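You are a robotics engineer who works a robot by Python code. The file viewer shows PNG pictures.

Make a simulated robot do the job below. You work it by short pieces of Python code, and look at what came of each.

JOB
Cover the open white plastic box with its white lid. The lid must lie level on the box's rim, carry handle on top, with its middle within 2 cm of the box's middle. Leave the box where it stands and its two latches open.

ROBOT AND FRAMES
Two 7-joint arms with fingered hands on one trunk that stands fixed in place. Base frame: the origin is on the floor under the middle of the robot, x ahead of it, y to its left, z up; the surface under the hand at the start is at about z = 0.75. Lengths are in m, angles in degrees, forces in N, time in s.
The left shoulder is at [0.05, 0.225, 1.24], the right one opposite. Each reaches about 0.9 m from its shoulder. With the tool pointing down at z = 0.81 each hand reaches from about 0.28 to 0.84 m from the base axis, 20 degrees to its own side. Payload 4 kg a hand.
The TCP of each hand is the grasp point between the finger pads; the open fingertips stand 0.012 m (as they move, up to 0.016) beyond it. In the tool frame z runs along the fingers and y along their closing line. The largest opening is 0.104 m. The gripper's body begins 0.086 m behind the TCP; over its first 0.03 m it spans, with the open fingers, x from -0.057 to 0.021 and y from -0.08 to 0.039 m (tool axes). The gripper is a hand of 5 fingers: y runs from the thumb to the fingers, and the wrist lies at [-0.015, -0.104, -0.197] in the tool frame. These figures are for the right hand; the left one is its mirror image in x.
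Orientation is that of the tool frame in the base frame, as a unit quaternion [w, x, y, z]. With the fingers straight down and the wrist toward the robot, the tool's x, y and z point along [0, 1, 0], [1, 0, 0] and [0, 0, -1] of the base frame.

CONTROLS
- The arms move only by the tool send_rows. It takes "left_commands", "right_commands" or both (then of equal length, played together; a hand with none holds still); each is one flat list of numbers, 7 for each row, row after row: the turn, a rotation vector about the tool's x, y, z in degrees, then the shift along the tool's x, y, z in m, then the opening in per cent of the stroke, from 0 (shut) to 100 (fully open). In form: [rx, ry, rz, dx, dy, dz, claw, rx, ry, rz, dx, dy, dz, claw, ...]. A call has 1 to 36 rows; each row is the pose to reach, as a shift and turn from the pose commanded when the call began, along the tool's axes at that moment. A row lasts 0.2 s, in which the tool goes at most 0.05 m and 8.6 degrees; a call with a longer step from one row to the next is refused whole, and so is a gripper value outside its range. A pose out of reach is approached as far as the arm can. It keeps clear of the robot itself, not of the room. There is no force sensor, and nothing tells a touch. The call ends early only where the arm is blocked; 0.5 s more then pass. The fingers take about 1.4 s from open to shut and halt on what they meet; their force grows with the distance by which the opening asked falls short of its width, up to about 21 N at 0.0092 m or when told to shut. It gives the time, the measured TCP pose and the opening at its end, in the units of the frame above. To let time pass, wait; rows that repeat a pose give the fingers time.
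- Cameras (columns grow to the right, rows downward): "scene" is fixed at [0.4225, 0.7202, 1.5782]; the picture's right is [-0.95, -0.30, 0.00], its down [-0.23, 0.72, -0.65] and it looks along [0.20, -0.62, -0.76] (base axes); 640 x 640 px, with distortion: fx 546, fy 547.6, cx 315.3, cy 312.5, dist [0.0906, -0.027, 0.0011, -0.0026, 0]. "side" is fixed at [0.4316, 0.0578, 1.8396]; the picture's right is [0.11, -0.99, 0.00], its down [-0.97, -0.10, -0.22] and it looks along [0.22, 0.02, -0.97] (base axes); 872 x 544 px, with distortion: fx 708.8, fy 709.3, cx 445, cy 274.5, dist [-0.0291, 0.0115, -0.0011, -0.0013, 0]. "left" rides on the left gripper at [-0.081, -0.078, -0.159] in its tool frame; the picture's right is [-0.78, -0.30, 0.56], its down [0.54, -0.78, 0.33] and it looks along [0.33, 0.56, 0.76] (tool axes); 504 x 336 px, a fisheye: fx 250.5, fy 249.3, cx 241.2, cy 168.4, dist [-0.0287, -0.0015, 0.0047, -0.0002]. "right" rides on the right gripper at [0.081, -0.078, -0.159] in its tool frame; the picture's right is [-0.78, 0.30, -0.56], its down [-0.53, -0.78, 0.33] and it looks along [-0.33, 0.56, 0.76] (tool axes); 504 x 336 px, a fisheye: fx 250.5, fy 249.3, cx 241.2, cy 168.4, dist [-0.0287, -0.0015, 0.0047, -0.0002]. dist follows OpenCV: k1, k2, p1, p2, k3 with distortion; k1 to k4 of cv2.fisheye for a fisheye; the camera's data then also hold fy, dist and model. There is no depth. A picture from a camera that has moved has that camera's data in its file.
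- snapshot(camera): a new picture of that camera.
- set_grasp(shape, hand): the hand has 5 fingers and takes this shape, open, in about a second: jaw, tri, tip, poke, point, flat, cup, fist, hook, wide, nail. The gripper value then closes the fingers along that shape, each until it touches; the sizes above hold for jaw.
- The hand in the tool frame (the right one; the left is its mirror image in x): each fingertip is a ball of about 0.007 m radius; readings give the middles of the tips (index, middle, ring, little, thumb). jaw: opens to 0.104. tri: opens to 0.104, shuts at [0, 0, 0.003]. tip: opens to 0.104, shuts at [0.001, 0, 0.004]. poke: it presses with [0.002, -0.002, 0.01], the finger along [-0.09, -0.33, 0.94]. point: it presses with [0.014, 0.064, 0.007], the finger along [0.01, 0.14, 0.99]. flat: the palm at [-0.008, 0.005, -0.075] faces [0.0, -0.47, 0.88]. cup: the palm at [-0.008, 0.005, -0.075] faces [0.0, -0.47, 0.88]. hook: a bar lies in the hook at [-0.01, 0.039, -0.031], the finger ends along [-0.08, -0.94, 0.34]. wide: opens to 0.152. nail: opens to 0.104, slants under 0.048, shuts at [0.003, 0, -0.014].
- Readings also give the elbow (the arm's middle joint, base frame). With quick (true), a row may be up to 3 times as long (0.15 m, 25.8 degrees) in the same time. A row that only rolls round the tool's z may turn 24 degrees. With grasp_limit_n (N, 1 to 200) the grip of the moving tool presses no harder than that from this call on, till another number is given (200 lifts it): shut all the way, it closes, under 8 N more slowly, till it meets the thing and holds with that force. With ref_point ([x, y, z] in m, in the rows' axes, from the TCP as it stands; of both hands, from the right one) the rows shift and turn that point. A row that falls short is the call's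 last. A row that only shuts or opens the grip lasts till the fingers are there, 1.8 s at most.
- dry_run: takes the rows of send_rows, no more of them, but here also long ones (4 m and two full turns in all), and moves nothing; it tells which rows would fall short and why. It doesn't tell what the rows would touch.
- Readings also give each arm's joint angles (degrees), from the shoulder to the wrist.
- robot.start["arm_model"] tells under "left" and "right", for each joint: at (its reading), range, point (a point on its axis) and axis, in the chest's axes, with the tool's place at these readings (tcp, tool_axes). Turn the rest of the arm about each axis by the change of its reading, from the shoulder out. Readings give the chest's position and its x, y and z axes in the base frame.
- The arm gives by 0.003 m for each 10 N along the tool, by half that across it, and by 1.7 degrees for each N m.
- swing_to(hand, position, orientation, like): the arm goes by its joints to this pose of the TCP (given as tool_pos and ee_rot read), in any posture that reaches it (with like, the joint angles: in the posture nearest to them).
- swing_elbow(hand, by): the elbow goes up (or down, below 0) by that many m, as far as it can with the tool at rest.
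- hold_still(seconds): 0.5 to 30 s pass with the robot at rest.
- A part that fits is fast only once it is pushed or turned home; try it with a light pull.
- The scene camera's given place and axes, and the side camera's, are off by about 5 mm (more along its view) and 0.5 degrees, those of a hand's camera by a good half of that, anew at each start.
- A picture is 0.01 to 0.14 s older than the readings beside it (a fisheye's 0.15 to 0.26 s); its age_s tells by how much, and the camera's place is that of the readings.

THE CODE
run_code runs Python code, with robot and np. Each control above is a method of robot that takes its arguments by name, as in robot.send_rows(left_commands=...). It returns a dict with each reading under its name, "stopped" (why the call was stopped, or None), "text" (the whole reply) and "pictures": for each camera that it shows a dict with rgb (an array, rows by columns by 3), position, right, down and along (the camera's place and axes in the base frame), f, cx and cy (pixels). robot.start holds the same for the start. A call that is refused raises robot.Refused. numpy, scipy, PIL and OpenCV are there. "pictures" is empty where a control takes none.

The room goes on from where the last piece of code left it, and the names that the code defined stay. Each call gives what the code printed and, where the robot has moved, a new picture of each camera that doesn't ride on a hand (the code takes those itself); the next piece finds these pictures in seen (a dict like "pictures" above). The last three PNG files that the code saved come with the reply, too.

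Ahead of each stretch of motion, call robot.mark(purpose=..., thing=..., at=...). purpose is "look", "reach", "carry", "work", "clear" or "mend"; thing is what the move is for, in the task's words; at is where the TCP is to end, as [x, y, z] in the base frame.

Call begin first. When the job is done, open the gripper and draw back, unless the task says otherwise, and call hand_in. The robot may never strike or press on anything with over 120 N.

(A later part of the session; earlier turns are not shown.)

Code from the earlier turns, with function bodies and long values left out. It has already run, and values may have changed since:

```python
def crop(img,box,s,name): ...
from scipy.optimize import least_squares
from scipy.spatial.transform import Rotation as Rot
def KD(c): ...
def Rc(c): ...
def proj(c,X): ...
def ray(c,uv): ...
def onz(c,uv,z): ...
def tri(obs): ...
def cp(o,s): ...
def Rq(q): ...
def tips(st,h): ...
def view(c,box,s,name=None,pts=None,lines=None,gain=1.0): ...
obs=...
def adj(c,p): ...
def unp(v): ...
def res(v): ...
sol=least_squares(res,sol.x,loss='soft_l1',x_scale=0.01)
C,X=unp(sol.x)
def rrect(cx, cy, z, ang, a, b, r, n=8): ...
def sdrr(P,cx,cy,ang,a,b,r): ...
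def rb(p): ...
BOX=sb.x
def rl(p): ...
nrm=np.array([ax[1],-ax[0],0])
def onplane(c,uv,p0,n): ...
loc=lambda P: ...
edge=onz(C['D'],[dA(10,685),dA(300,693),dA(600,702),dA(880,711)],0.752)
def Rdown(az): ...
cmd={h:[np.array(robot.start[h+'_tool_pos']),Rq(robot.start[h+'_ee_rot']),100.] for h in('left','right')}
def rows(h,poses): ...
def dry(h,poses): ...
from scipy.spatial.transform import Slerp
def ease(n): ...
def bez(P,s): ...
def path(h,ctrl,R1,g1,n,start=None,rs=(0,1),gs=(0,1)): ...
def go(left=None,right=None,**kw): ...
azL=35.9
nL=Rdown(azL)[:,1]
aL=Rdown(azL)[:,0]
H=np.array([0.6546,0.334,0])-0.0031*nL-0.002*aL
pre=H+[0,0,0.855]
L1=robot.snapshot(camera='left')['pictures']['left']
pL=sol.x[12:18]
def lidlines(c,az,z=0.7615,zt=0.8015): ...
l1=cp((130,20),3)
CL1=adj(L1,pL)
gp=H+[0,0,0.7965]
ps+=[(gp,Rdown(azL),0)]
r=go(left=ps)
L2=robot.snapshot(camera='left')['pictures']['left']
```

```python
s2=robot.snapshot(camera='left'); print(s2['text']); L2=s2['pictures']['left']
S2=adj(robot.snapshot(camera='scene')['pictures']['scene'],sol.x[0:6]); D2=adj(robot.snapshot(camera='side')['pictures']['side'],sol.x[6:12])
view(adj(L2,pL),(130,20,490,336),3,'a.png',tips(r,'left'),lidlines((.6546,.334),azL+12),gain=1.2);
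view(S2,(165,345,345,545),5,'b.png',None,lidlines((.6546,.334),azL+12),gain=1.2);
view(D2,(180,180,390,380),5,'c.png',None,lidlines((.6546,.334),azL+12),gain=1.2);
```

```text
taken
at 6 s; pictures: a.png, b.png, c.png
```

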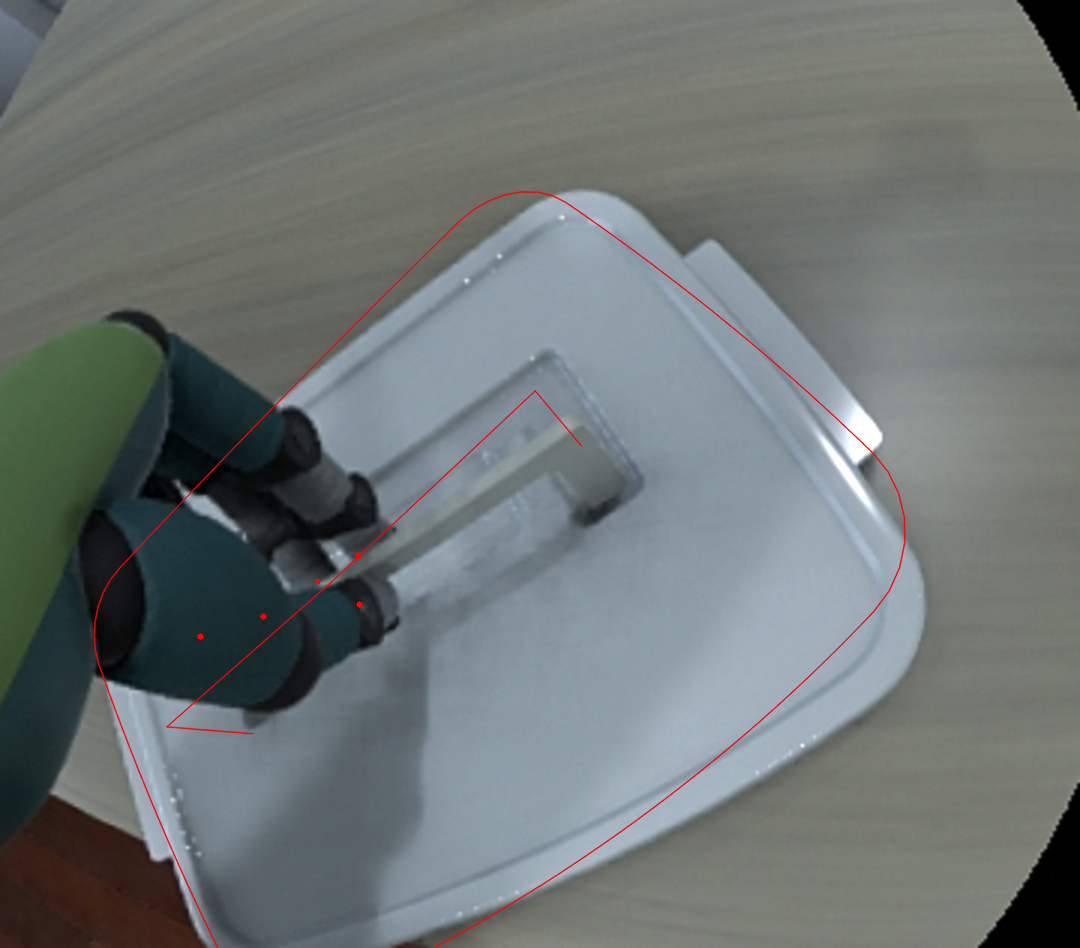

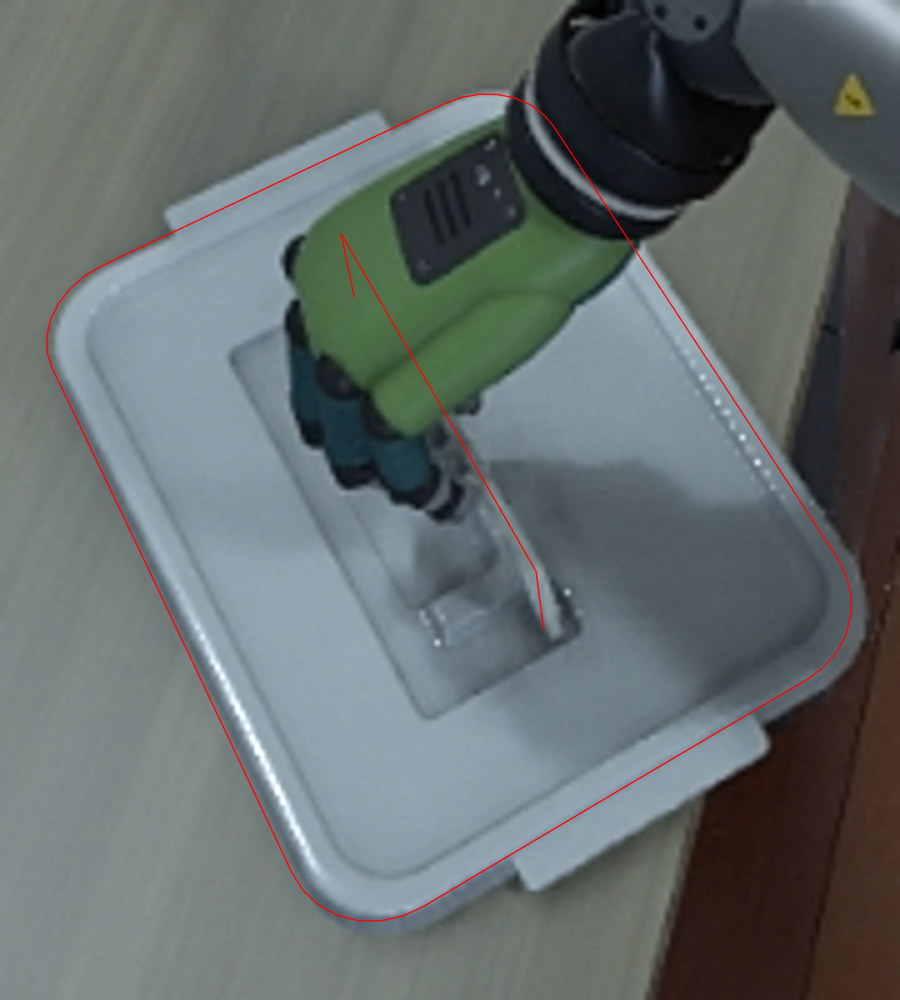

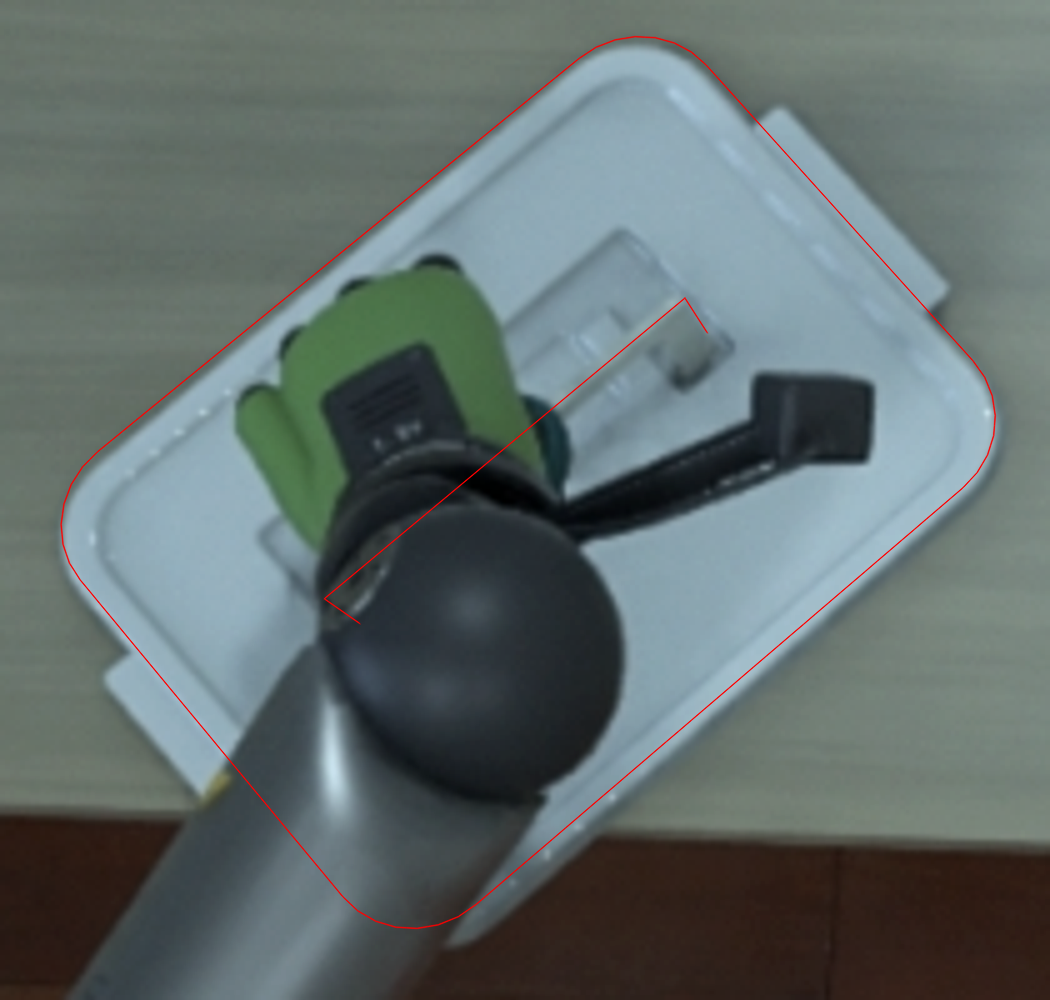

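```python
# lid model: u along the long axis (to the left), v across (away), w up from the lid's top
M={'tabRf':[-.1378,.041,0],'tabRn':[-.1378,-.041,0],'tabLf':[.1378,.041,0],'tabLn':[.1378,-.041,0],
   'recRf':[-.0748,.0448,-.0012],'recLf':[.0748,.0448,-.0012],'recRn':[-.0752,-.0095,-.0012],'recLn':[.0752,-.0095,-.0012]}
def lidR(p):
    B=Rdown(p[3]); B=np.c_[B[:,0],B[:,1],[0,0,1.]]   # columns u,v,w (left-handed, fine for points)
    return Rot.from_rotvec(np.radians(p[4])*B[:,0]+np.radians(p[5])*B[:,1]).as_matrix()@B
def lidX(p,m): return np.array(p[:3])+np.atleast_2d(m)@lidR(p).T
def fitlid(ob,p0):
    f=lambda p:np.concatenate([proj(c,lidX(p,M[n]))[0]-u for c,d in ob for n,u in d.items()])
    s=least_squares(f,p0,x_scale=[.01]*3+[1]*3); print(s.x,'rms',np.sqrt(np.mean(s.fun**2))); return s.x
a_=cp((165,345),5); b_=cp((180,180),5); c_=cp((130,20),3)
oS=(S2,{'tabRf':a_(165,212),'tabRn':a_(378,111),'tabLf':a_(531,891),'tabLn':a_(770,745),'recRf':a_(230,354),'recLf':a_(425,719),'recLn':a_(581,630)})
oD=(D2,{'tabRf':b_(779,104),'tabRn':b_(950,290),'tabLf':b_(104,680),'recRf':b_(621,228),'recLf':b_(258,535),'recRn':b_(736,345)})
oL=(adj(L2,pL),{'tabRf':c_(712,238),'tabRn':c_(884,438),'recRf':c_(549,347),'recRn':c_(645,487),'tabLn':c_(153,859)})
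p0=[.6546,.334,.7612,40,0,0]
for o in([oS],[oD],[oL],[oS,oD]): fitlid(o,p0)
print({k:v for k,v in L2.items() if k!='rgb'})
print(robot.dry_run(left_commands=[0,0,0,0,0,0,0])['text'])
L3=robot.snapshot(camera='left')['pictures']['left']; print(L3['age_s'])
view(adj(L3,pL),(0,0,504,336),2,'a.png',[X['c1bl'],X['c1br']],[edge],gain=1.2);
```

```text
[ 0.6508  0.3336  0.7641 48.1278  0.6439  0.8208] rms 0.11722029336185959
[ 0.652   0.3326  0.7573 49.2706 -3.9239  1.6502] rms 0.2660522905505395
[ 0.6553  0.3303  0.761  37.9949 -0.5658 -0.41  ] rms 0.4315537435918934
[ 0.6512  0.3326  0.7615 48.4062  0.0914  0.1673] rms 0.34219816007177334
{'position': array([0.6362, 0.2196, 0.9563]), 'right': array([ 0.2155, -0.8024, -0.5566]), 'down': array([-0.9411, -0.0184, -0.3378]), 'along': array([ 0.2608,  0.5966, -0.759 ]), 'f': 250.5, 'cx': 241.2, 'cy': 168.4, 'fy': 249.3, 'dist': array([-0.0287, -0.0015,  0.0047, -0.0002]), 'model': 'fisheye', 'age_s': 0.23}
every row is in reach
left fingertips at the last pose, as now bent (base frame): [[0.66, 0.333, 0.792], [0.652, 0.343, 0.794], [0.64, 0.354, 0.798], [0.63, 0.367, 0.809], [0.648, 0.326, 0.795]]
0.23
at 6 s; pictures: scene, side, a.png
```

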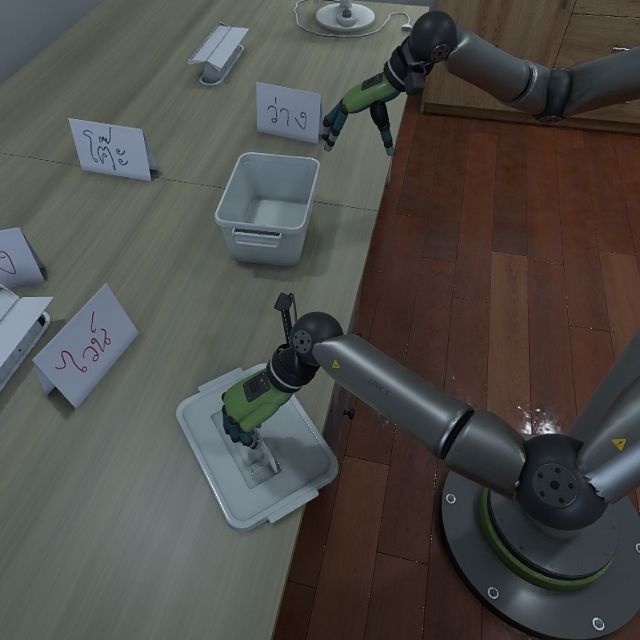

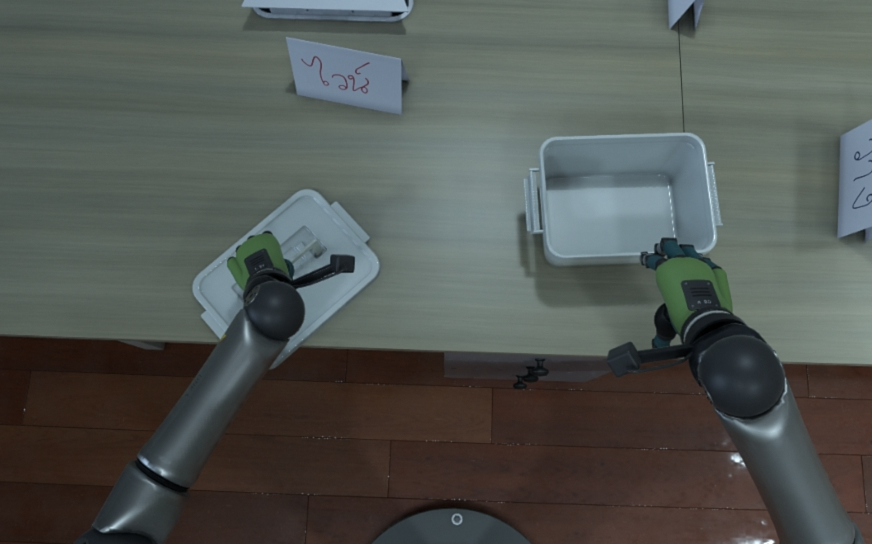

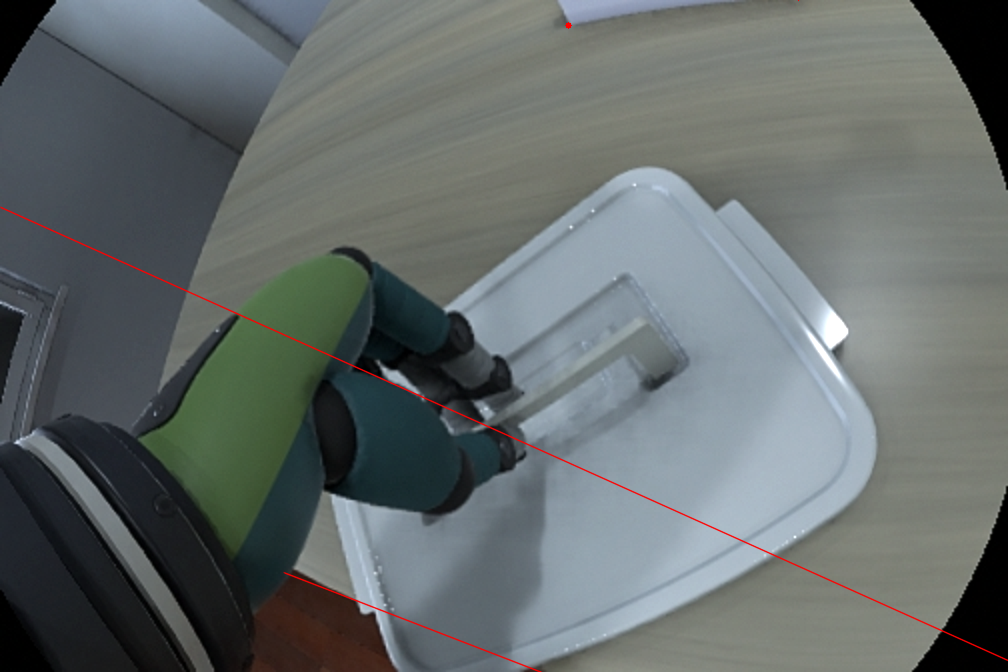

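```python
azM=-2.5; Mid=np.array([0.662,0.145,0])
dry('right',[([.66,.145,.87],Rdown(22),50),([.66,.145,.795],Rdown(22),50),([.68,.12,.96],Rdown(22),50),([.797,-.167,.96],Rdown(20),50),([.797,-.167,.90],Rdown(20),50)])
ps=path('left',[gp+[0,0,0.06],Mid+[0,0.03,0.86],Mid+[0,0,0.822]],Rdown(azM),0,11,rs=(0.12,0.95))
dry('left',ps+[(Mid+[0,0,0.796],Rdown(azM),0)])
robot.mark(purpose='carry',thing='white lid, to the middle of the table where the right hand reaches it',at=list(Mid+[0,0,0.7965]))
r=go(left=ps)
L3=robot.snapshot(camera='left')['pictures']['left']
S3=adj(robot.snapshot(camera='scene')['pictures']['scene'],sol.x[0:6]); D3=adj(robot.snapshot(camera='side')['pictures']['side'],sol.x[6:12])
view(adj(L3,pL),(130,20,490,336),3,'a.png',tips(r,'left'),gain=1.2);
view(S3,(190,240,370,440),5,'b.png',gain=1.2);
view(D3,(300,180,530,370),5,'c.png',gain=1.2);
```

```text
right every row is in reach
right fingertips at the last pose, as now bent (base frame): [[0.85, -0.142, 0.896], [0.856, -0.157, 0.895], [0.862, -0.173, 0.899], [0.865, -0.188, 0.918], [0.742, -0.187, 0.897]]
left every row is in reach
left fingertips at the last pose, as now bent (base frame): [[0.669, 0.143, 0.792], [0.669, 0.156, 0.794], [0.666, 0.172, 0.798], [0.666, 0.188, 0.809], [0.655, 0.145, 0.795]]
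time: 8.4
left_tool_pos: [0.6624, 0.1448, 0.823]
left_ee_rot: [0.001, 0.722, 0.691, -0.001]
left_opening: 0.0
left_shape: jaw
left_fingertips: [[-0.0073, 0.0073, 0.0035], [0.0108, 0.0059, 0.0032], [0.0277, 0.004, 0.0005], [0.0428, 0.002, -0.0112], [-0.0002, -0.0068, 0.0022]]
left_joint angles: [46.4, 25.4, -55.3, 76.9, 26.2, -62.2, 42.2]
left_elbow: [0.2922, 0.3604, 1.0232]
right_tool_pos: [0.6142, -0.1768, 0.9974]
right_ee_rot: [0.0, 0.666, 0.746, 0.001]
right_opening: 0.1037
right_shape: jaw
right_fingertips: [[0.0062, 0.0585, 0.0031], [-0.0111, 0.0586, 0.004], [-0.0285, 0.0585, 0.0005], [-0.043, 0.0571, -0.0189], [0.0003, -0.0592, 0.002]]
right_joint angles: [46.1, 29.1, -34.4, 100.7, 32.3, -89.1, 29.9]
right_elbow: [0.2844, -0.3881, 1.0371]
left joints allow a turn about the tool's z of: [90.0, -100.0]
chest position: [-0.0004, -0.0009, 1.2408]
chest axes: [[1.0, 0.0, -0.0001], [0.0, 1.0, 0.0], [0.0001, 0.0, 1.0]]
at 8 s; pictures: scene, side, a.png, b.png, c.png
```

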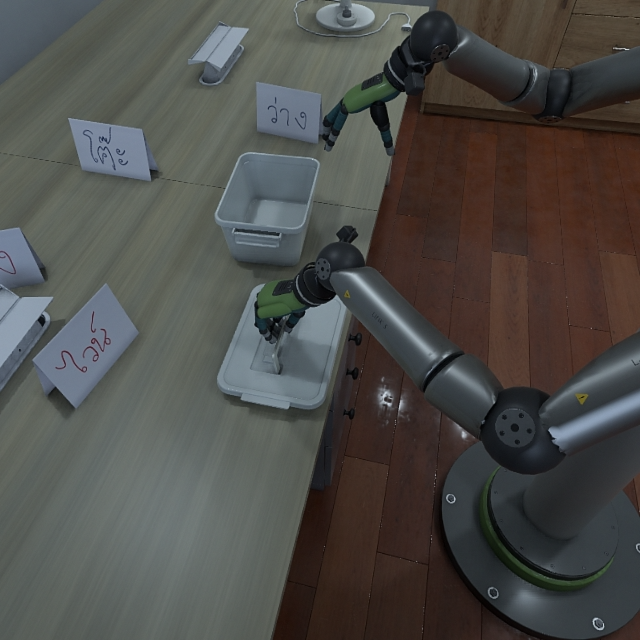

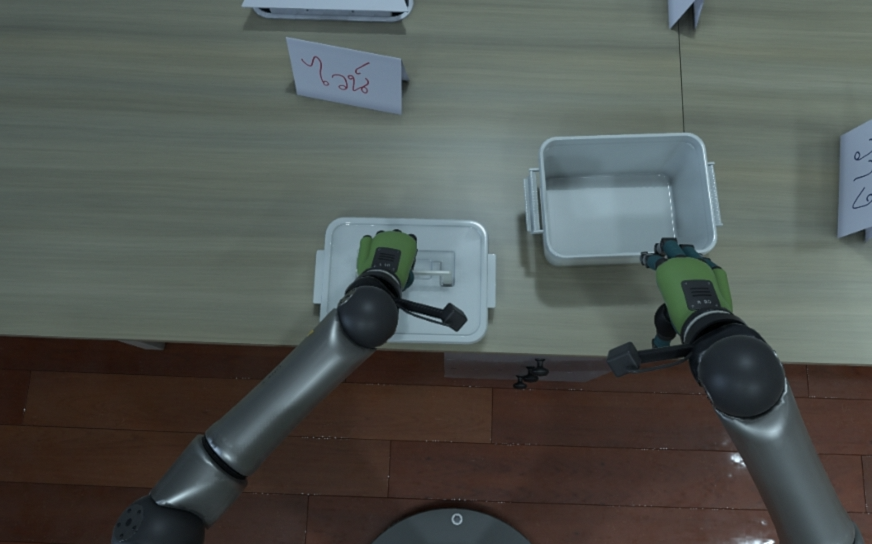

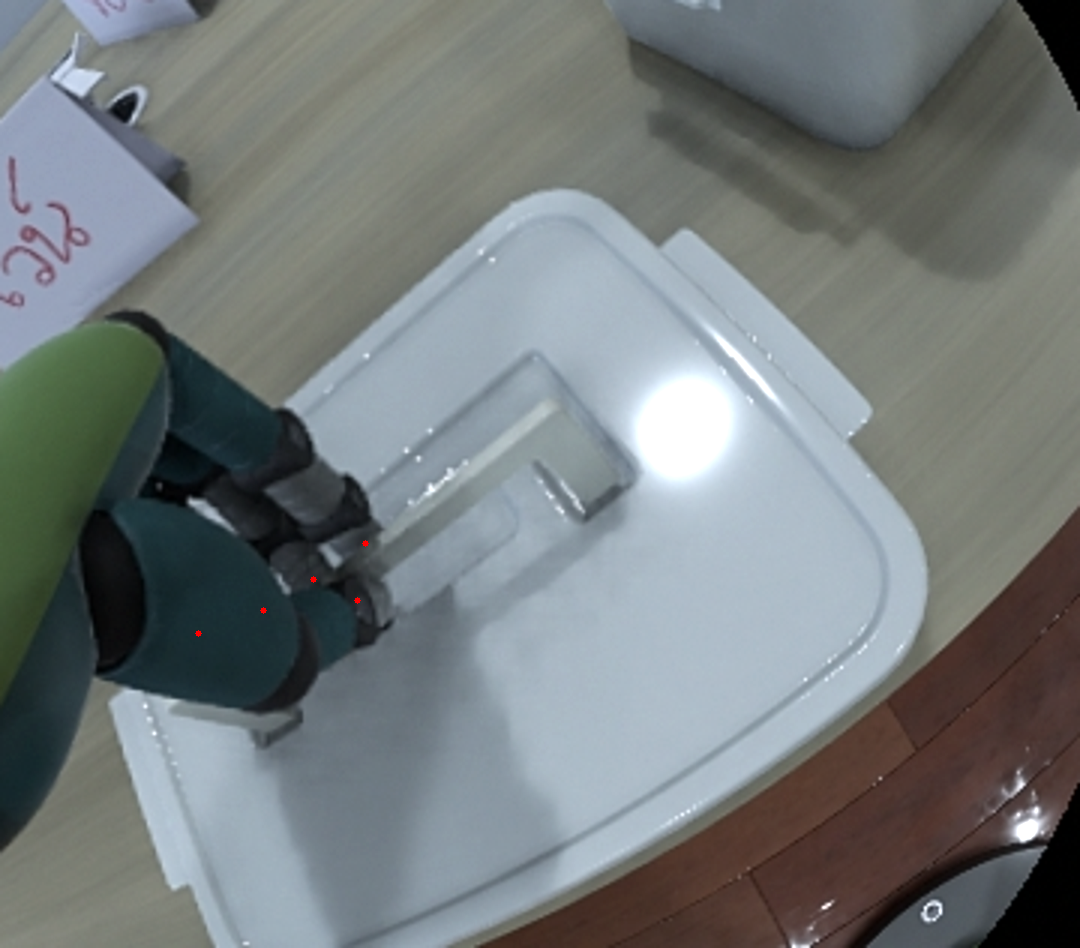

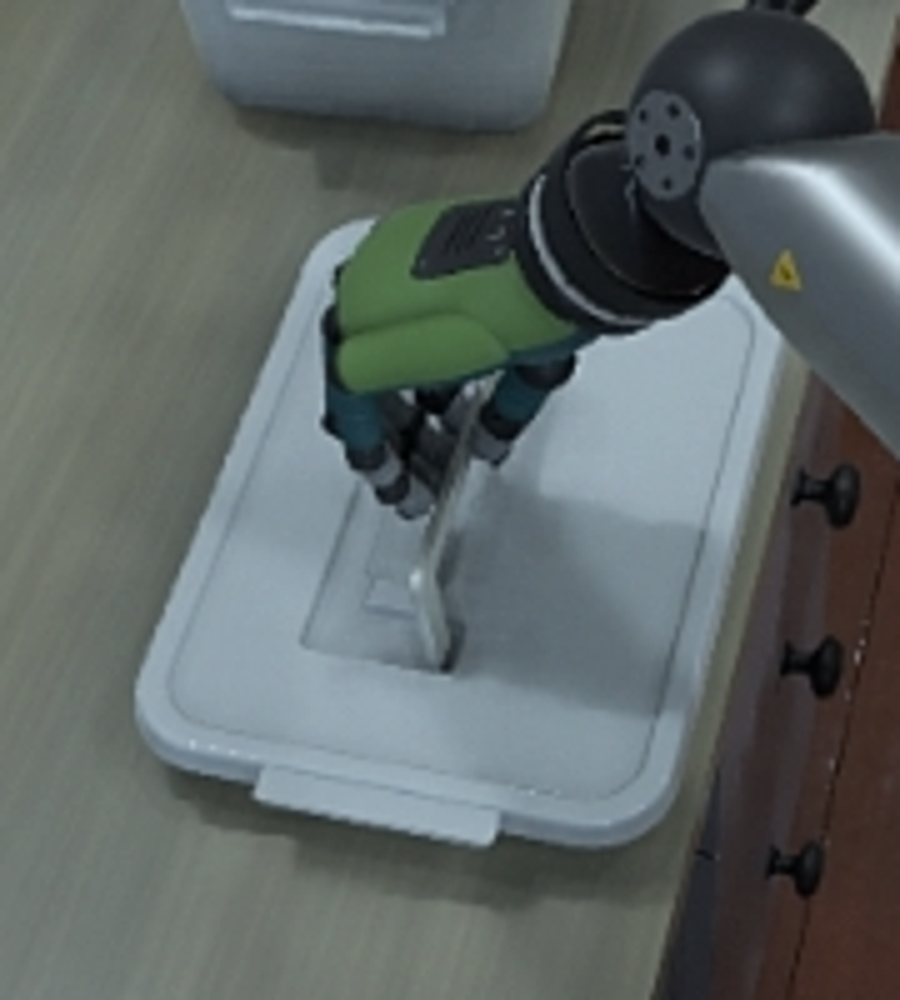

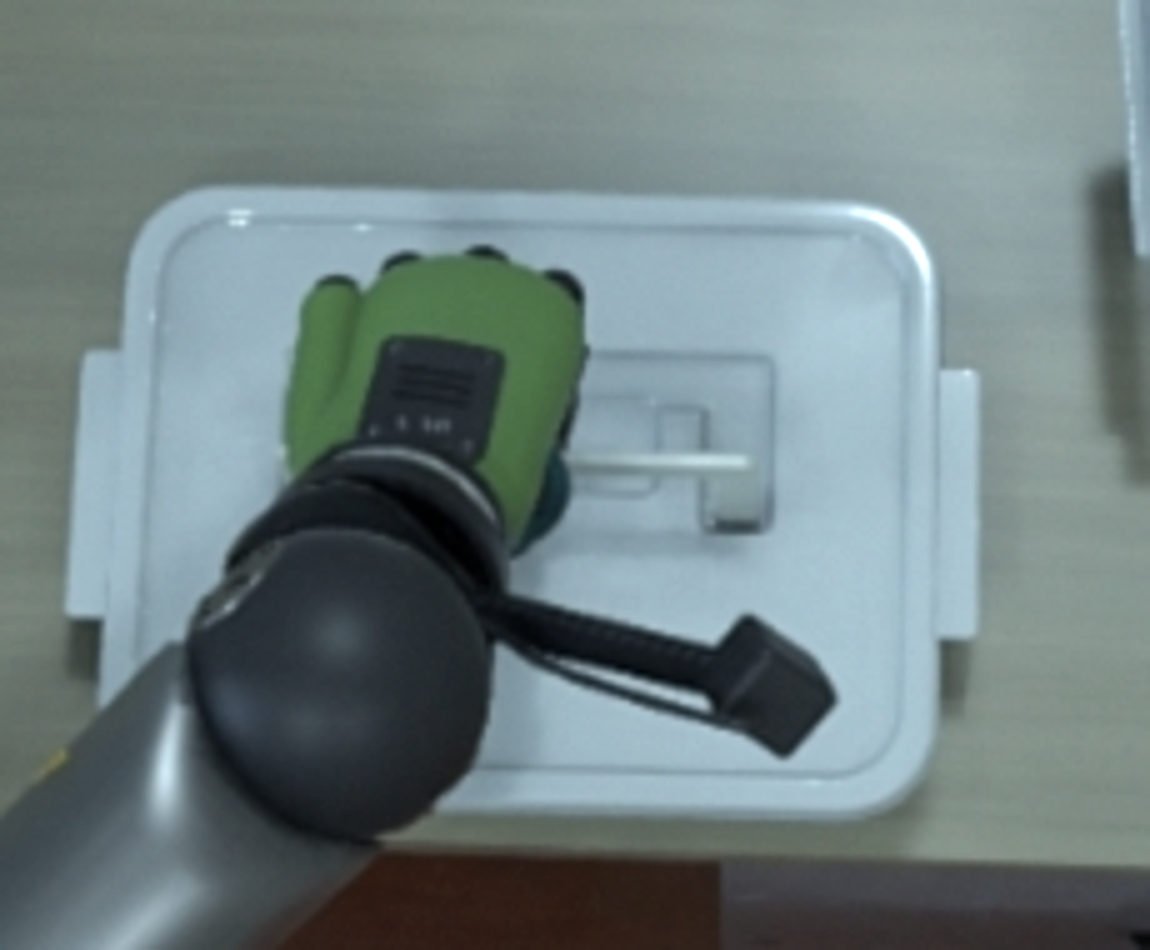

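```python
a_=cp((190,240),5); b_=cp((300,180),5); c_=cp((130,20),3)
oS=(S3,{'tabLf':a_(252,798),'tabLn':a_(493,846),'recLf':a_(301,645),'recLn':a_(452,675)})
oD=(D3,{'tabRf':b_(979,371),'tabRn':b_(977,638),'tabLf':b_(84,351),'tabLn':b_(65,613),'recRf':b_(775,356),'recRn':b_(773,532)})
oL=(adj(L3,pL),{'tabRf':c_(686,226),'tabRn':c_(874,411),'recRf':c_(533,348),'recRn':c_(641,474),'tabLn':c_(170,889),'tabLf':c_(109,704),'recLn':c_(260,750)})
p0=[.66,.145,.78,5,0,0]
for o in([oL],[oS,oD],[oS,oD,oL]): p3=fitlid(o,p0)
hr=tri([(D3,b_(752,463)),(oL[0],c_(553,402))]); print(hr, np.linalg.solve(lidR(p3),hr[0]-p3[:3]))
hl=tri([(S3,a_(417,578)),(oL[0],c_(165,706))]); print(hl, np.linalg.solve(lidR(p3),hl[0]-p3[:3]))
print(lidX(p3,[[-.12,.09,0],[-.12,-.09,0],[.12,.09,0],[.12,-.09,0]]))
```

```text
[ 0.66    0.1441  0.7856  4.372  -0.7547 -0.9125] rms 0.41004948720191464
[ 0.6613  0.1452  0.7865  4.3745 -1.2186 -1.2128] rms 0.3325691177558657
[ 0.6607  0.1445  0.7852  4.3072 -0.8188 -0.941 ] rms 0.6003295807803212
(array([0.6691, 0.0762, 0.8243]), [array([0.3, 0. ]), array([-0.4,  0.4])]) [-0.0694  0.0038  0.0379]
(array([0.6566, 0.2134, 0.8273]), [array([0.5, 0.3]), array([-0.5, -1.1])]) [0.0683 0.0017 0.0432]
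[[0.7594 0.0316 0.7885]
 [0.58   0.0181 0.7859]
 [0.7414 0.2709 0.7845]
 [0.562  0.2574 0.782 ]]
at 8 s; pictures: none, as the robot has not moved
```

```python
dn=Mid+[0,0,0.7975]
r=go(left=path('left',[dn],Rdown(azM),0,3))
park=np.array([0.50,0.37,1.0])
robot.mark(purpose='clear',thing='white lid',at=list(park))
ps=[(dn,Rdown(azM),35)]
ps+=path('left',[dn+[0,0,0.12],dn+[-0.03,0.06,0.19],park],Rdown(6),60,13,start=(dn,Rdown(azM),35),rs=(0.2,1),gs=(0.1,0.8))
r=go(left=ps)
S4=adj(robot.snapshot(camera='scene')['pictures']['scene'],sol.x[0:6]); D4=adj(robot.snapshot(camera='side')['pictures']['side'],sol.x[6:12])
pR=sol.x[18:24]; R4=adj(robot.snapshot(camera='right')['pictures']['right'],pR)
view(R4,(0,20,160,200),5,'a.png',gain=1.2);
view(S4,(190,240,370,440),5,'b.png',gain=1.2);
view(D4,(300,180,530,370),5,'c.png',gain=1.2);
```

```text
time: 9.4
left_tool_pos: [0.6626, 0.1456, 0.7984]
left_ee_rot: [0.001, 0.722, 0.691, -0.001]
left_opening: 0.0
left_shape: jaw
left_fingertips: [[-0.0073, 0.0073, 0.0035], [0.0108, 0.0059, 0.0032], [0.0277, 0.004, 0.0005], [0.0428, 0.002, -0.0112], [-0.0002, -0.0068, 0.0022]]
left_joint angles: [45.7, 24.7, -57.1, 73.9, 25.3, -58.7, 43.1]
left_elbow: [0.2893, 0.357, 1.0192]
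right_tool_pos: [0.6142, -0.1768, 0.9974]
right_ee_rot: [0.0, 0.666, 0.746, 0.001]
right_opening: 0.1037
right_shape: jaw
right_fingertips: [[0.0062, 0.0585, 0.0031], [-0.0111, 0.0586, 0.004], [-0.0285, 0.0585, 0.0005], [-0.043, 0.0571, -0.0189], [0.0003, -0.0592, 0.002]]
right_joint angles: [46.1, 29.1, -34.4, 100.7, 32.3, -89.1, 29.9]
right_elbow: [0.2844, -0.3881, 1.0371]
left joints allow a turn about the tool's z of: [90.0, -90.0]
chest position: [-0.0005, -0.0009, 1.2408]
chest axes: [[1.0, 0.0, 0.0], [0.0, 1.0, 0.0], [0.0, 0.0, 1.0]]
time: 13.9
left_tool_pos: [0.5003, 0.3702, 1.0016]
left_ee_rot: [0.001, 0.671, 0.742, 0.001]
left_opening: 0.0608
left_shape: jaw
left_fingertips: [[-0.0061, 0.0386, 0.0041], [0.0113, 0.038, 0.003], [0.0265, 0.0394, 0.0004], [0.042, 0.0384, -0.0108], [-0.0002, -0.039, 0.0031]]
left_joint angles: [35.9, 74.9, -36.5, 119.3, 53.2, -69.7, 46.9]
left_elbow: [0.1252, 0.5601, 1.1662]
right_tool_pos: [0.6141, -0.1768, 0.9974]
right_ee_rot: [0.0, 0.666, 0.746, 0.001]
right_opening: 0.1037
right_shape: jaw
right_fingertips: [[0.0062, 0.0585, 0.0031], [-0.0111, 0.0586, 0.004], [-0.0285, 0.0585, 0.0005], [-0.043, 0.0571, -0.0189], [0.0003, -0.0592, 0.002]]
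right_joint angles: [46.1, 29.1, -34.3, 100.7, 32.3, -89.1, 29.9]
right_elbow: [0.2844, -0.3881, 1.0371]
left joints allow a turn about the tool's z of: [210.0, -120.0]
chest position: [-0.0005, -0.0009, 1.2408]
chest axes: [[1.0, 0.0, 0.0], [0.0, 1.0, 0.0], [0.0, 0.0, 1.0]]
at 14 s; pictures: scene, side, a.png, b.png, c.png
```

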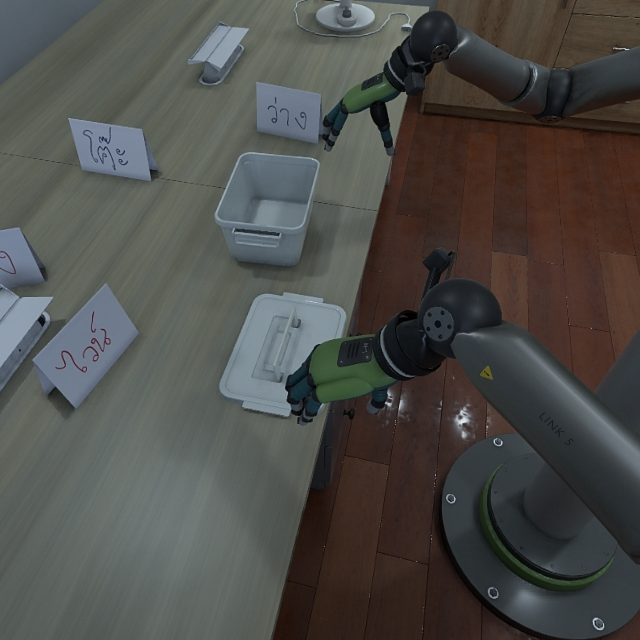

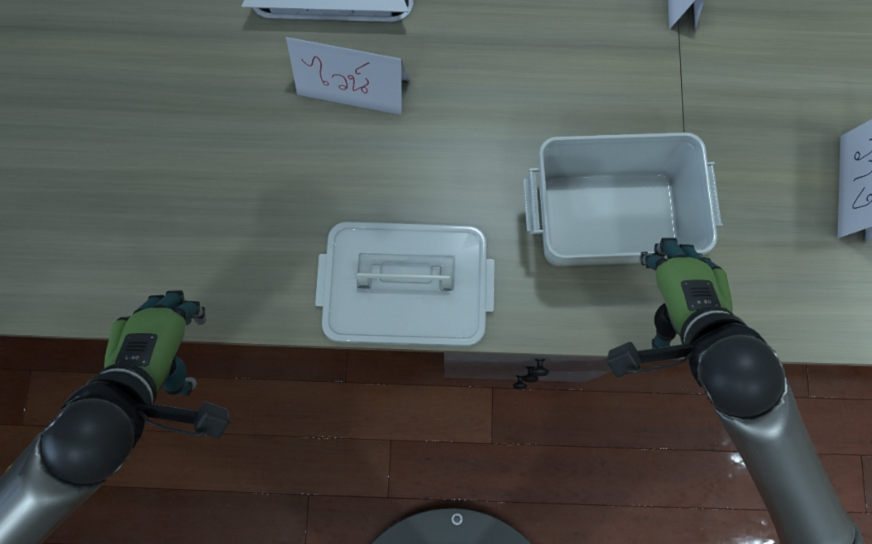

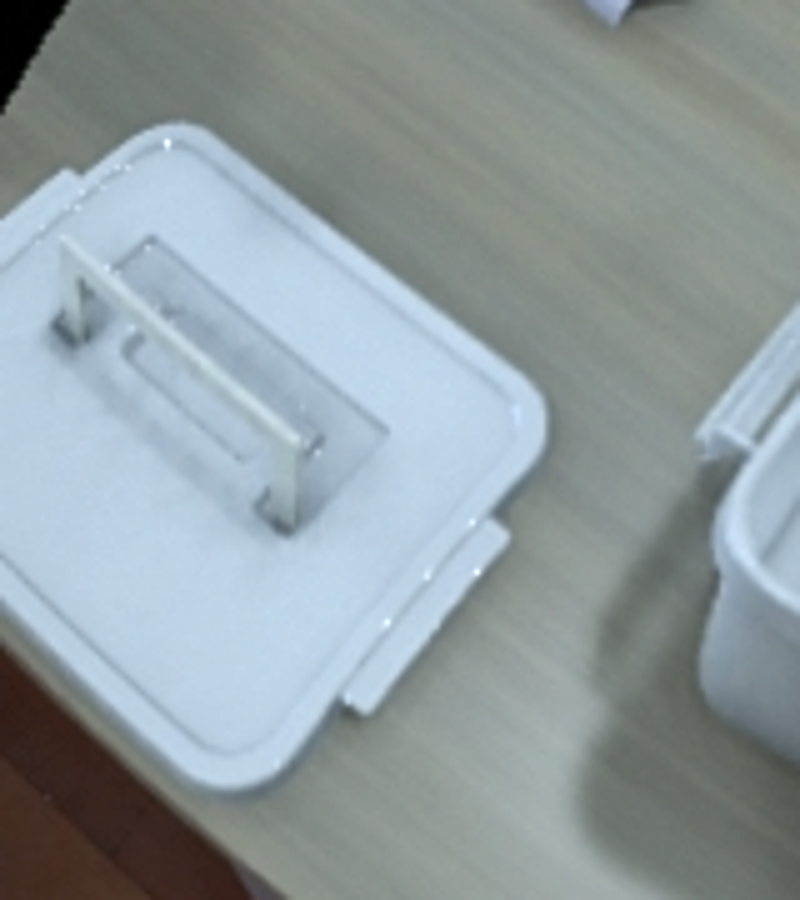

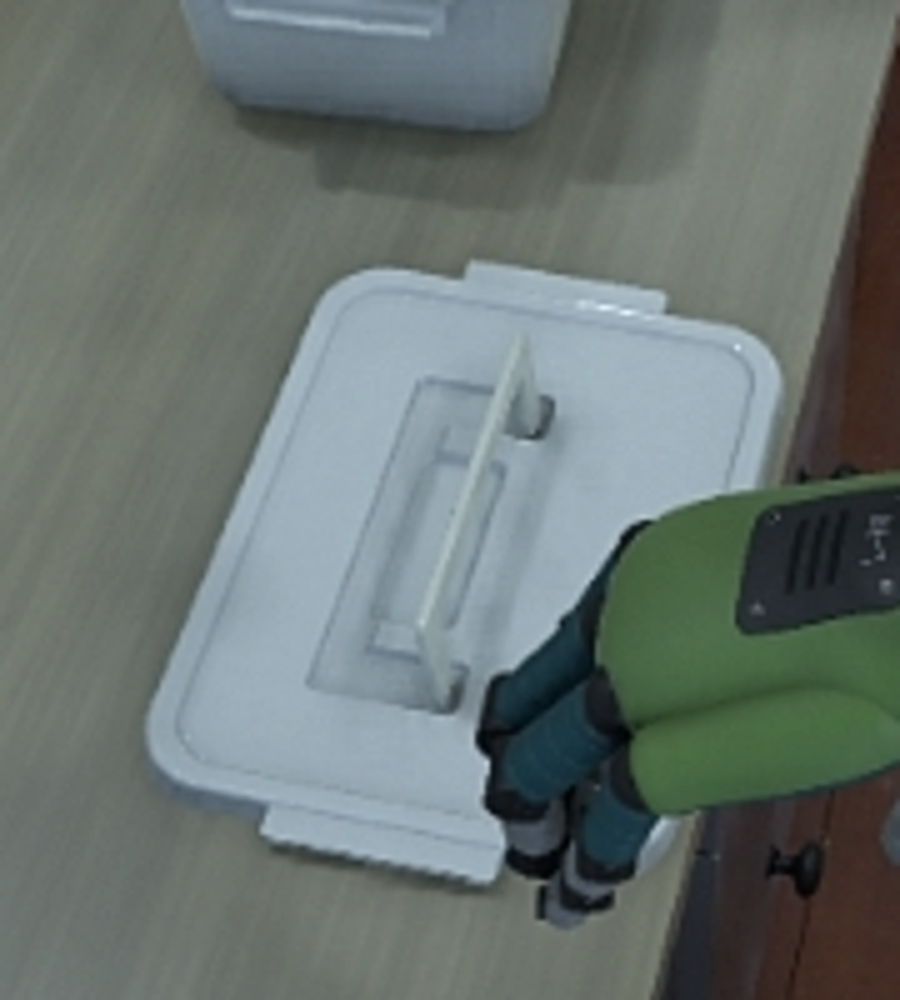

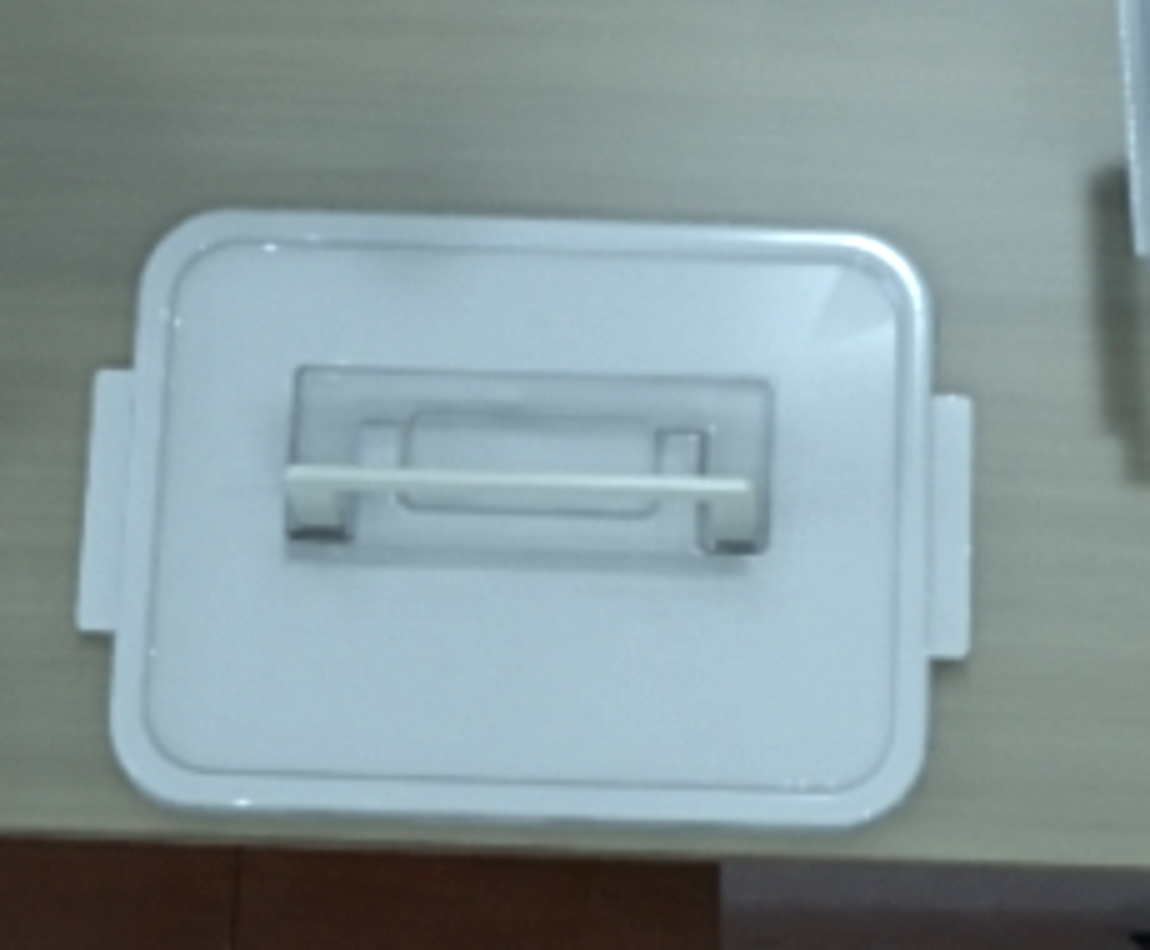

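```python
a_=cp((190,240),5); b_=cp((300,180),5); c_=cp((0,20),5)
oS=(S4,{'tabRf':a_(470,260),'tabRn':a_(668,292),'tabLf':a_(259,836),'tabLn':a_(497,883),'recLf':a_(307,686),'recLn':a_(458,714),'recRf':a_(418,376),'recRn':a_(558,397)})
oD=(D4,{'tabRf':b_(973,396),'tabRn':b_(969,658),'tabLf':b_(96,369),'tabLn':b_(76,629),'recRf':b_(773,378),'recRn':b_(769,555),'recLf':b_(296,366),'recLn':b_(286,541)})
oR=(R4,{'tabRf':c_(512,535),'tabRn':c_(364,716),'tabLf':c_(68,168),'recRf':c_(390,431),'recRn':c_(290,537),'recLf':c_(153,235),'recLn':c_(50,325)})
for o in([oR],[oS,oD],[oS,oD,oR]): p4=fitlid(o,[.66,.145,.76,5,0,0])
hr=tri([(D4,b_(752,487)),(R4,c_(303,446)),(S4,a_(522,336))]); print(hr, np.linalg.solve(lidR(p4),hr[0]-p4[:3]))
hl=tri([(D4,b_(288,472)),(R4,c_(63,238)),(S4,a_(422,628))]); print(hl, np.linalg.solve(lidR(p4),hl[0]-p4[:3]))
```

```text
[ 0.6583  0.1441  0.7648  3.5076 -0.8414 -1.6194] rms 0.23574754811127702
[ 0.6605  0.1457  0.7612  4.2862 -0.8064 -0.1806] rms 0.4620062419460106
[ 0.6603  0.1458  0.7611  4.1477 -0.7004 -0.3234] rms 0.4774300483606609
(array([0.6675, 0.0757, 0.7991]), [array([0.4, 0.1]), array([-0.2, -0.1]), array([-0.2,  0.1])]) [-0.0706  0.0025  0.0376]
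(array([0.6565, 0.2155, 0.8015]), [array([0.1, 0.3]), array([ 0.2, -0.3]), array([0. , 0.1])]) [0.0696 0.0018 0.0408]
at 14 s; pictures: none, as the robot has not moved
```

```python
azR=11.0
G=np.array([0.6612,0.1456,0])+0.002*Rdown(4.3)[:,0]
ps=path('right',[G+[-0.01,0,0.99],G+[0,0,0.85]],Rdown(azR),40,13)
dry('right',ps+[(G+[0,0,0.797],Rdown(azR),20)])
robot.mark(purpose='reach',thing="white lid's carry handle",at=list(G+[0,0,0.797]))
r=go(right=ps)
R5=adj(robot.snapshot(camera='right')['pictures']['right'],pR)
def lidl(p): 
    o=rrect(0,0,0,0,.1266,.0951,.029); return [lidX(p,o)]
view(R5,(30,20,390,336),3,'a.png',tips(r,'right'),lidl(p4)+[np.linspace(hr[0],hl[0],8)],gain=1.2);
```

```text
right every row is in reach
right fingertips at the last pose, as now bent (base frame): [[0.717, 0.164, 0.793], [0.721, 0.148, 0.792], [0.724, 0.131, 0.796], [0.725, 0.116, 0.815], [0.603, 0.136, 0.794]]
time: 16.9
left_tool_pos: [0.5004, 0.3702, 1.0016]
left_ee_rot: [-0.001, 0.671, 0.742, 0.001]
left_opening: 0.0608
left_shape: jaw
left_fingertips: [[-0.0061, 0.0386, 0.0041], [0.0113, 0.038, 0.003], [0.0265, 0.0394, 0.0004], [0.042, 0.0384, -0.0108], [-0.0002, -0.039, 0.0031]]
left_joint angles: [35.9, 74.8, -36.5, 119.3, 53.2, -69.8, 46.9]
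left_elbow: [0.1252, 0.5601, 1.1662]
right_tool_pos: [0.6608, 0.1475, 0.8487]
right_ee_rot: [-0.001, 0.638, 0.77, -0.003]
right_opening: 0.0402
right_shape: jaw
right_fingertips: [[0.0055, 0.0259, 0.0042], [-0.0107, 0.0271, 0.0032], [-0.0271, 0.028, -0.0001], [-0.0416, 0.0301, -0.0119], [-0.0006, -0.0282, 0.0037]]
right_joint angles: [65.1, -10.3, -80.1, 44.9, 33.3, -57.9, 54.5]
right_elbow: [0.3609, -0.1426, 1.099]
right joints allow a turn about the tool's z of: [20.0, -50.0]
chest position: [-0.0005, -0.0009, 1.2408]
chest axes: [[1.0, 0.0, 0.0], [0.0, 1.0, 0.0], [0.0, 0.0, 1.0]]
at 17 s; pictures: scene, side, a.png
```

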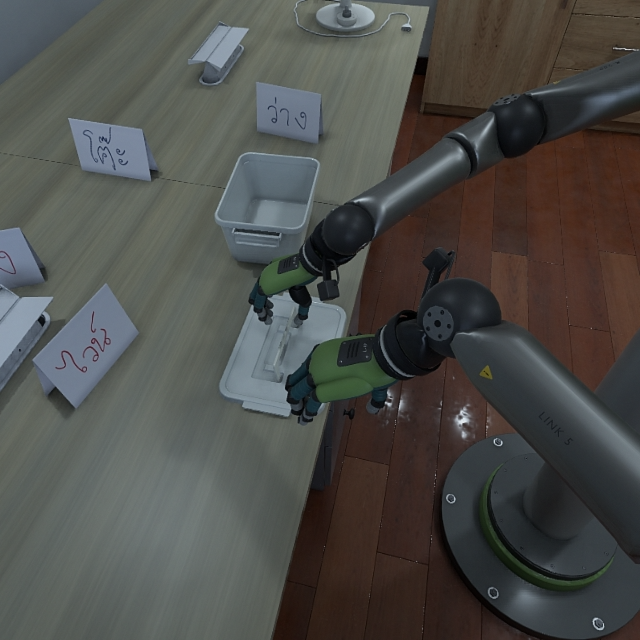

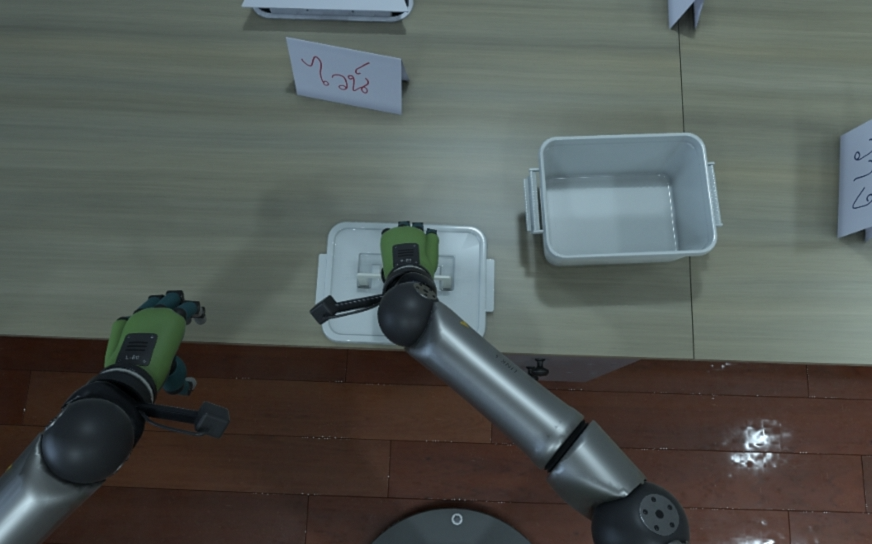

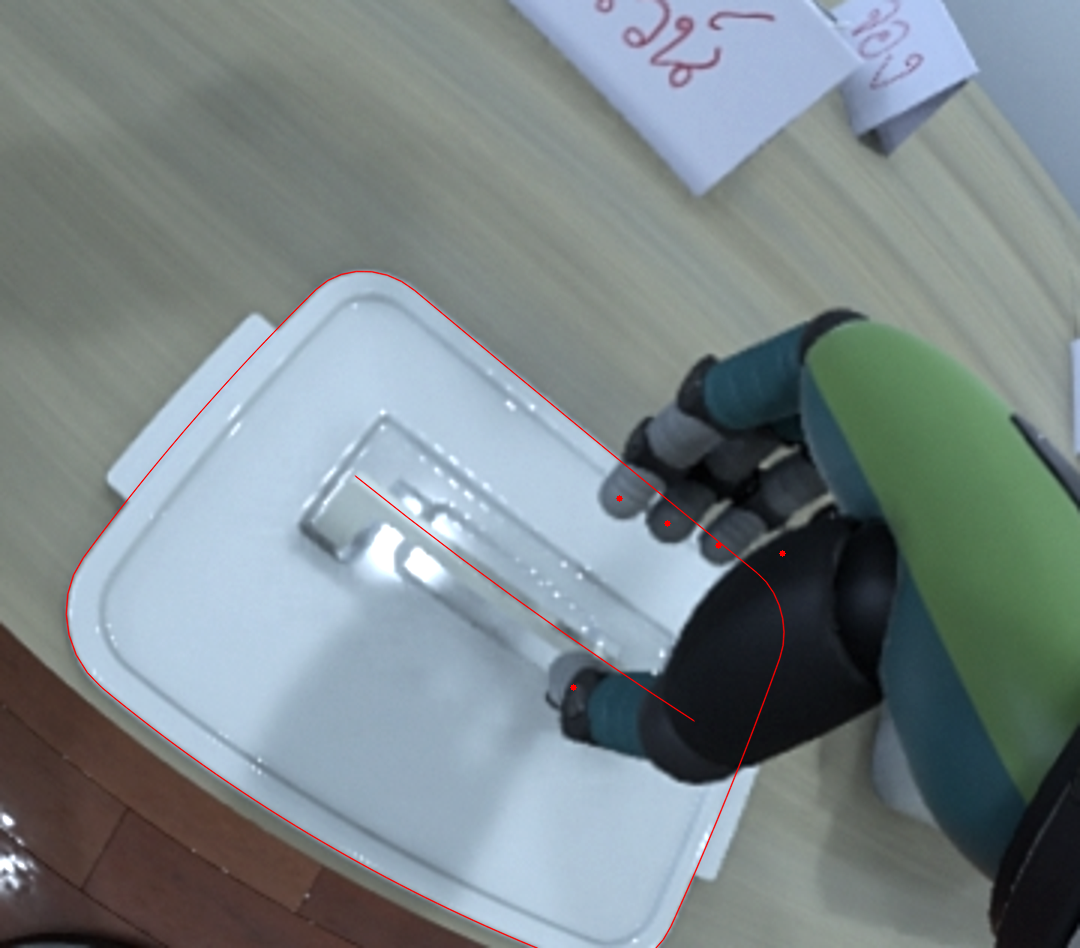

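```python
gr=G+[0,0,0.7972]
ps=path('right',[gr],Rdown(azR),20,5)+[(gr,Rdown(azR),0)]
r=go(right=ps)
R6=adj(robot.snapshot(camera='right')['pictures']['right'],pR)
S6=adj(robot.snapshot(camera='scene')['pictures']['scene'],sol.x[0:6]); D6=adj(robot.snapshot(camera='side')['pictures']['side'],sol.x[6:12])
view(R6,(30,20,390,336),3,'a.png',tips(r,'right'),lidl(p4),gain=1.1);
view(S6,(190,240,370,440),5,'b.png',None,lidl(p4),gain=1.2);
view(D6,(510,120,740,280),5,'c.png',None,[rrect(BOX[0],BOX[1],BOX[2],*BOX[3:])],gain=1.2);
```

```text
time: 19.7
left_tool_pos: [0.5003, 0.3702, 1.0016]
left_ee_rot: [-0.001, 0.671, 0.742, 0.001]
left_opening: 0.0608
left_shape: jaw
left_fingertips: [[-0.0061, 0.0386, 0.0041], [0.0113, 0.038, 0.003], [0.0265, 0.0394, 0.0004], [0.042, 0.0384, -0.0108], [-0.0002, -0.039, 0.0031]]
left_joint angles: [35.9, 74.8, -36.5, 119.3, 53.2, -69.8, 46.9]
left_elbow: [0.1252, 0.5601, 1.1662]
right_tool_pos: [0.6611, 0.1471, 0.7967]
right_ee_rot: [-0.002, 0.637, 0.771, -0.002]
right_opening: 0.0
right_shape: jaw
right_fingertips: [[0.0047, 0.0067, 0.004], [-0.0114, 0.006, 0.0024], [-0.0282, 0.004, 0.0012], [-0.0425, 0.0038, -0.0112], [0.0007, -0.0079, 0.0029]]
right_joint angles: [62.0, -14.2, -82.8, 34.3, 33.0, -49.7, 53.9]
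right_elbow: [0.3455, -0.1177, 1.0873]
right joints allow a turn about the tool's z of: [10.0, -30.0]
chest position: [-0.0006, -0.0009, 1.2408]
chest axes: [[1.0, 0.0, 0.0001], [0.0, 1.0, 0.0], [-0.0001, 0.0, 1.0]]
at 20 s; pictures: scene, side, a.png, b.png, c.png
```

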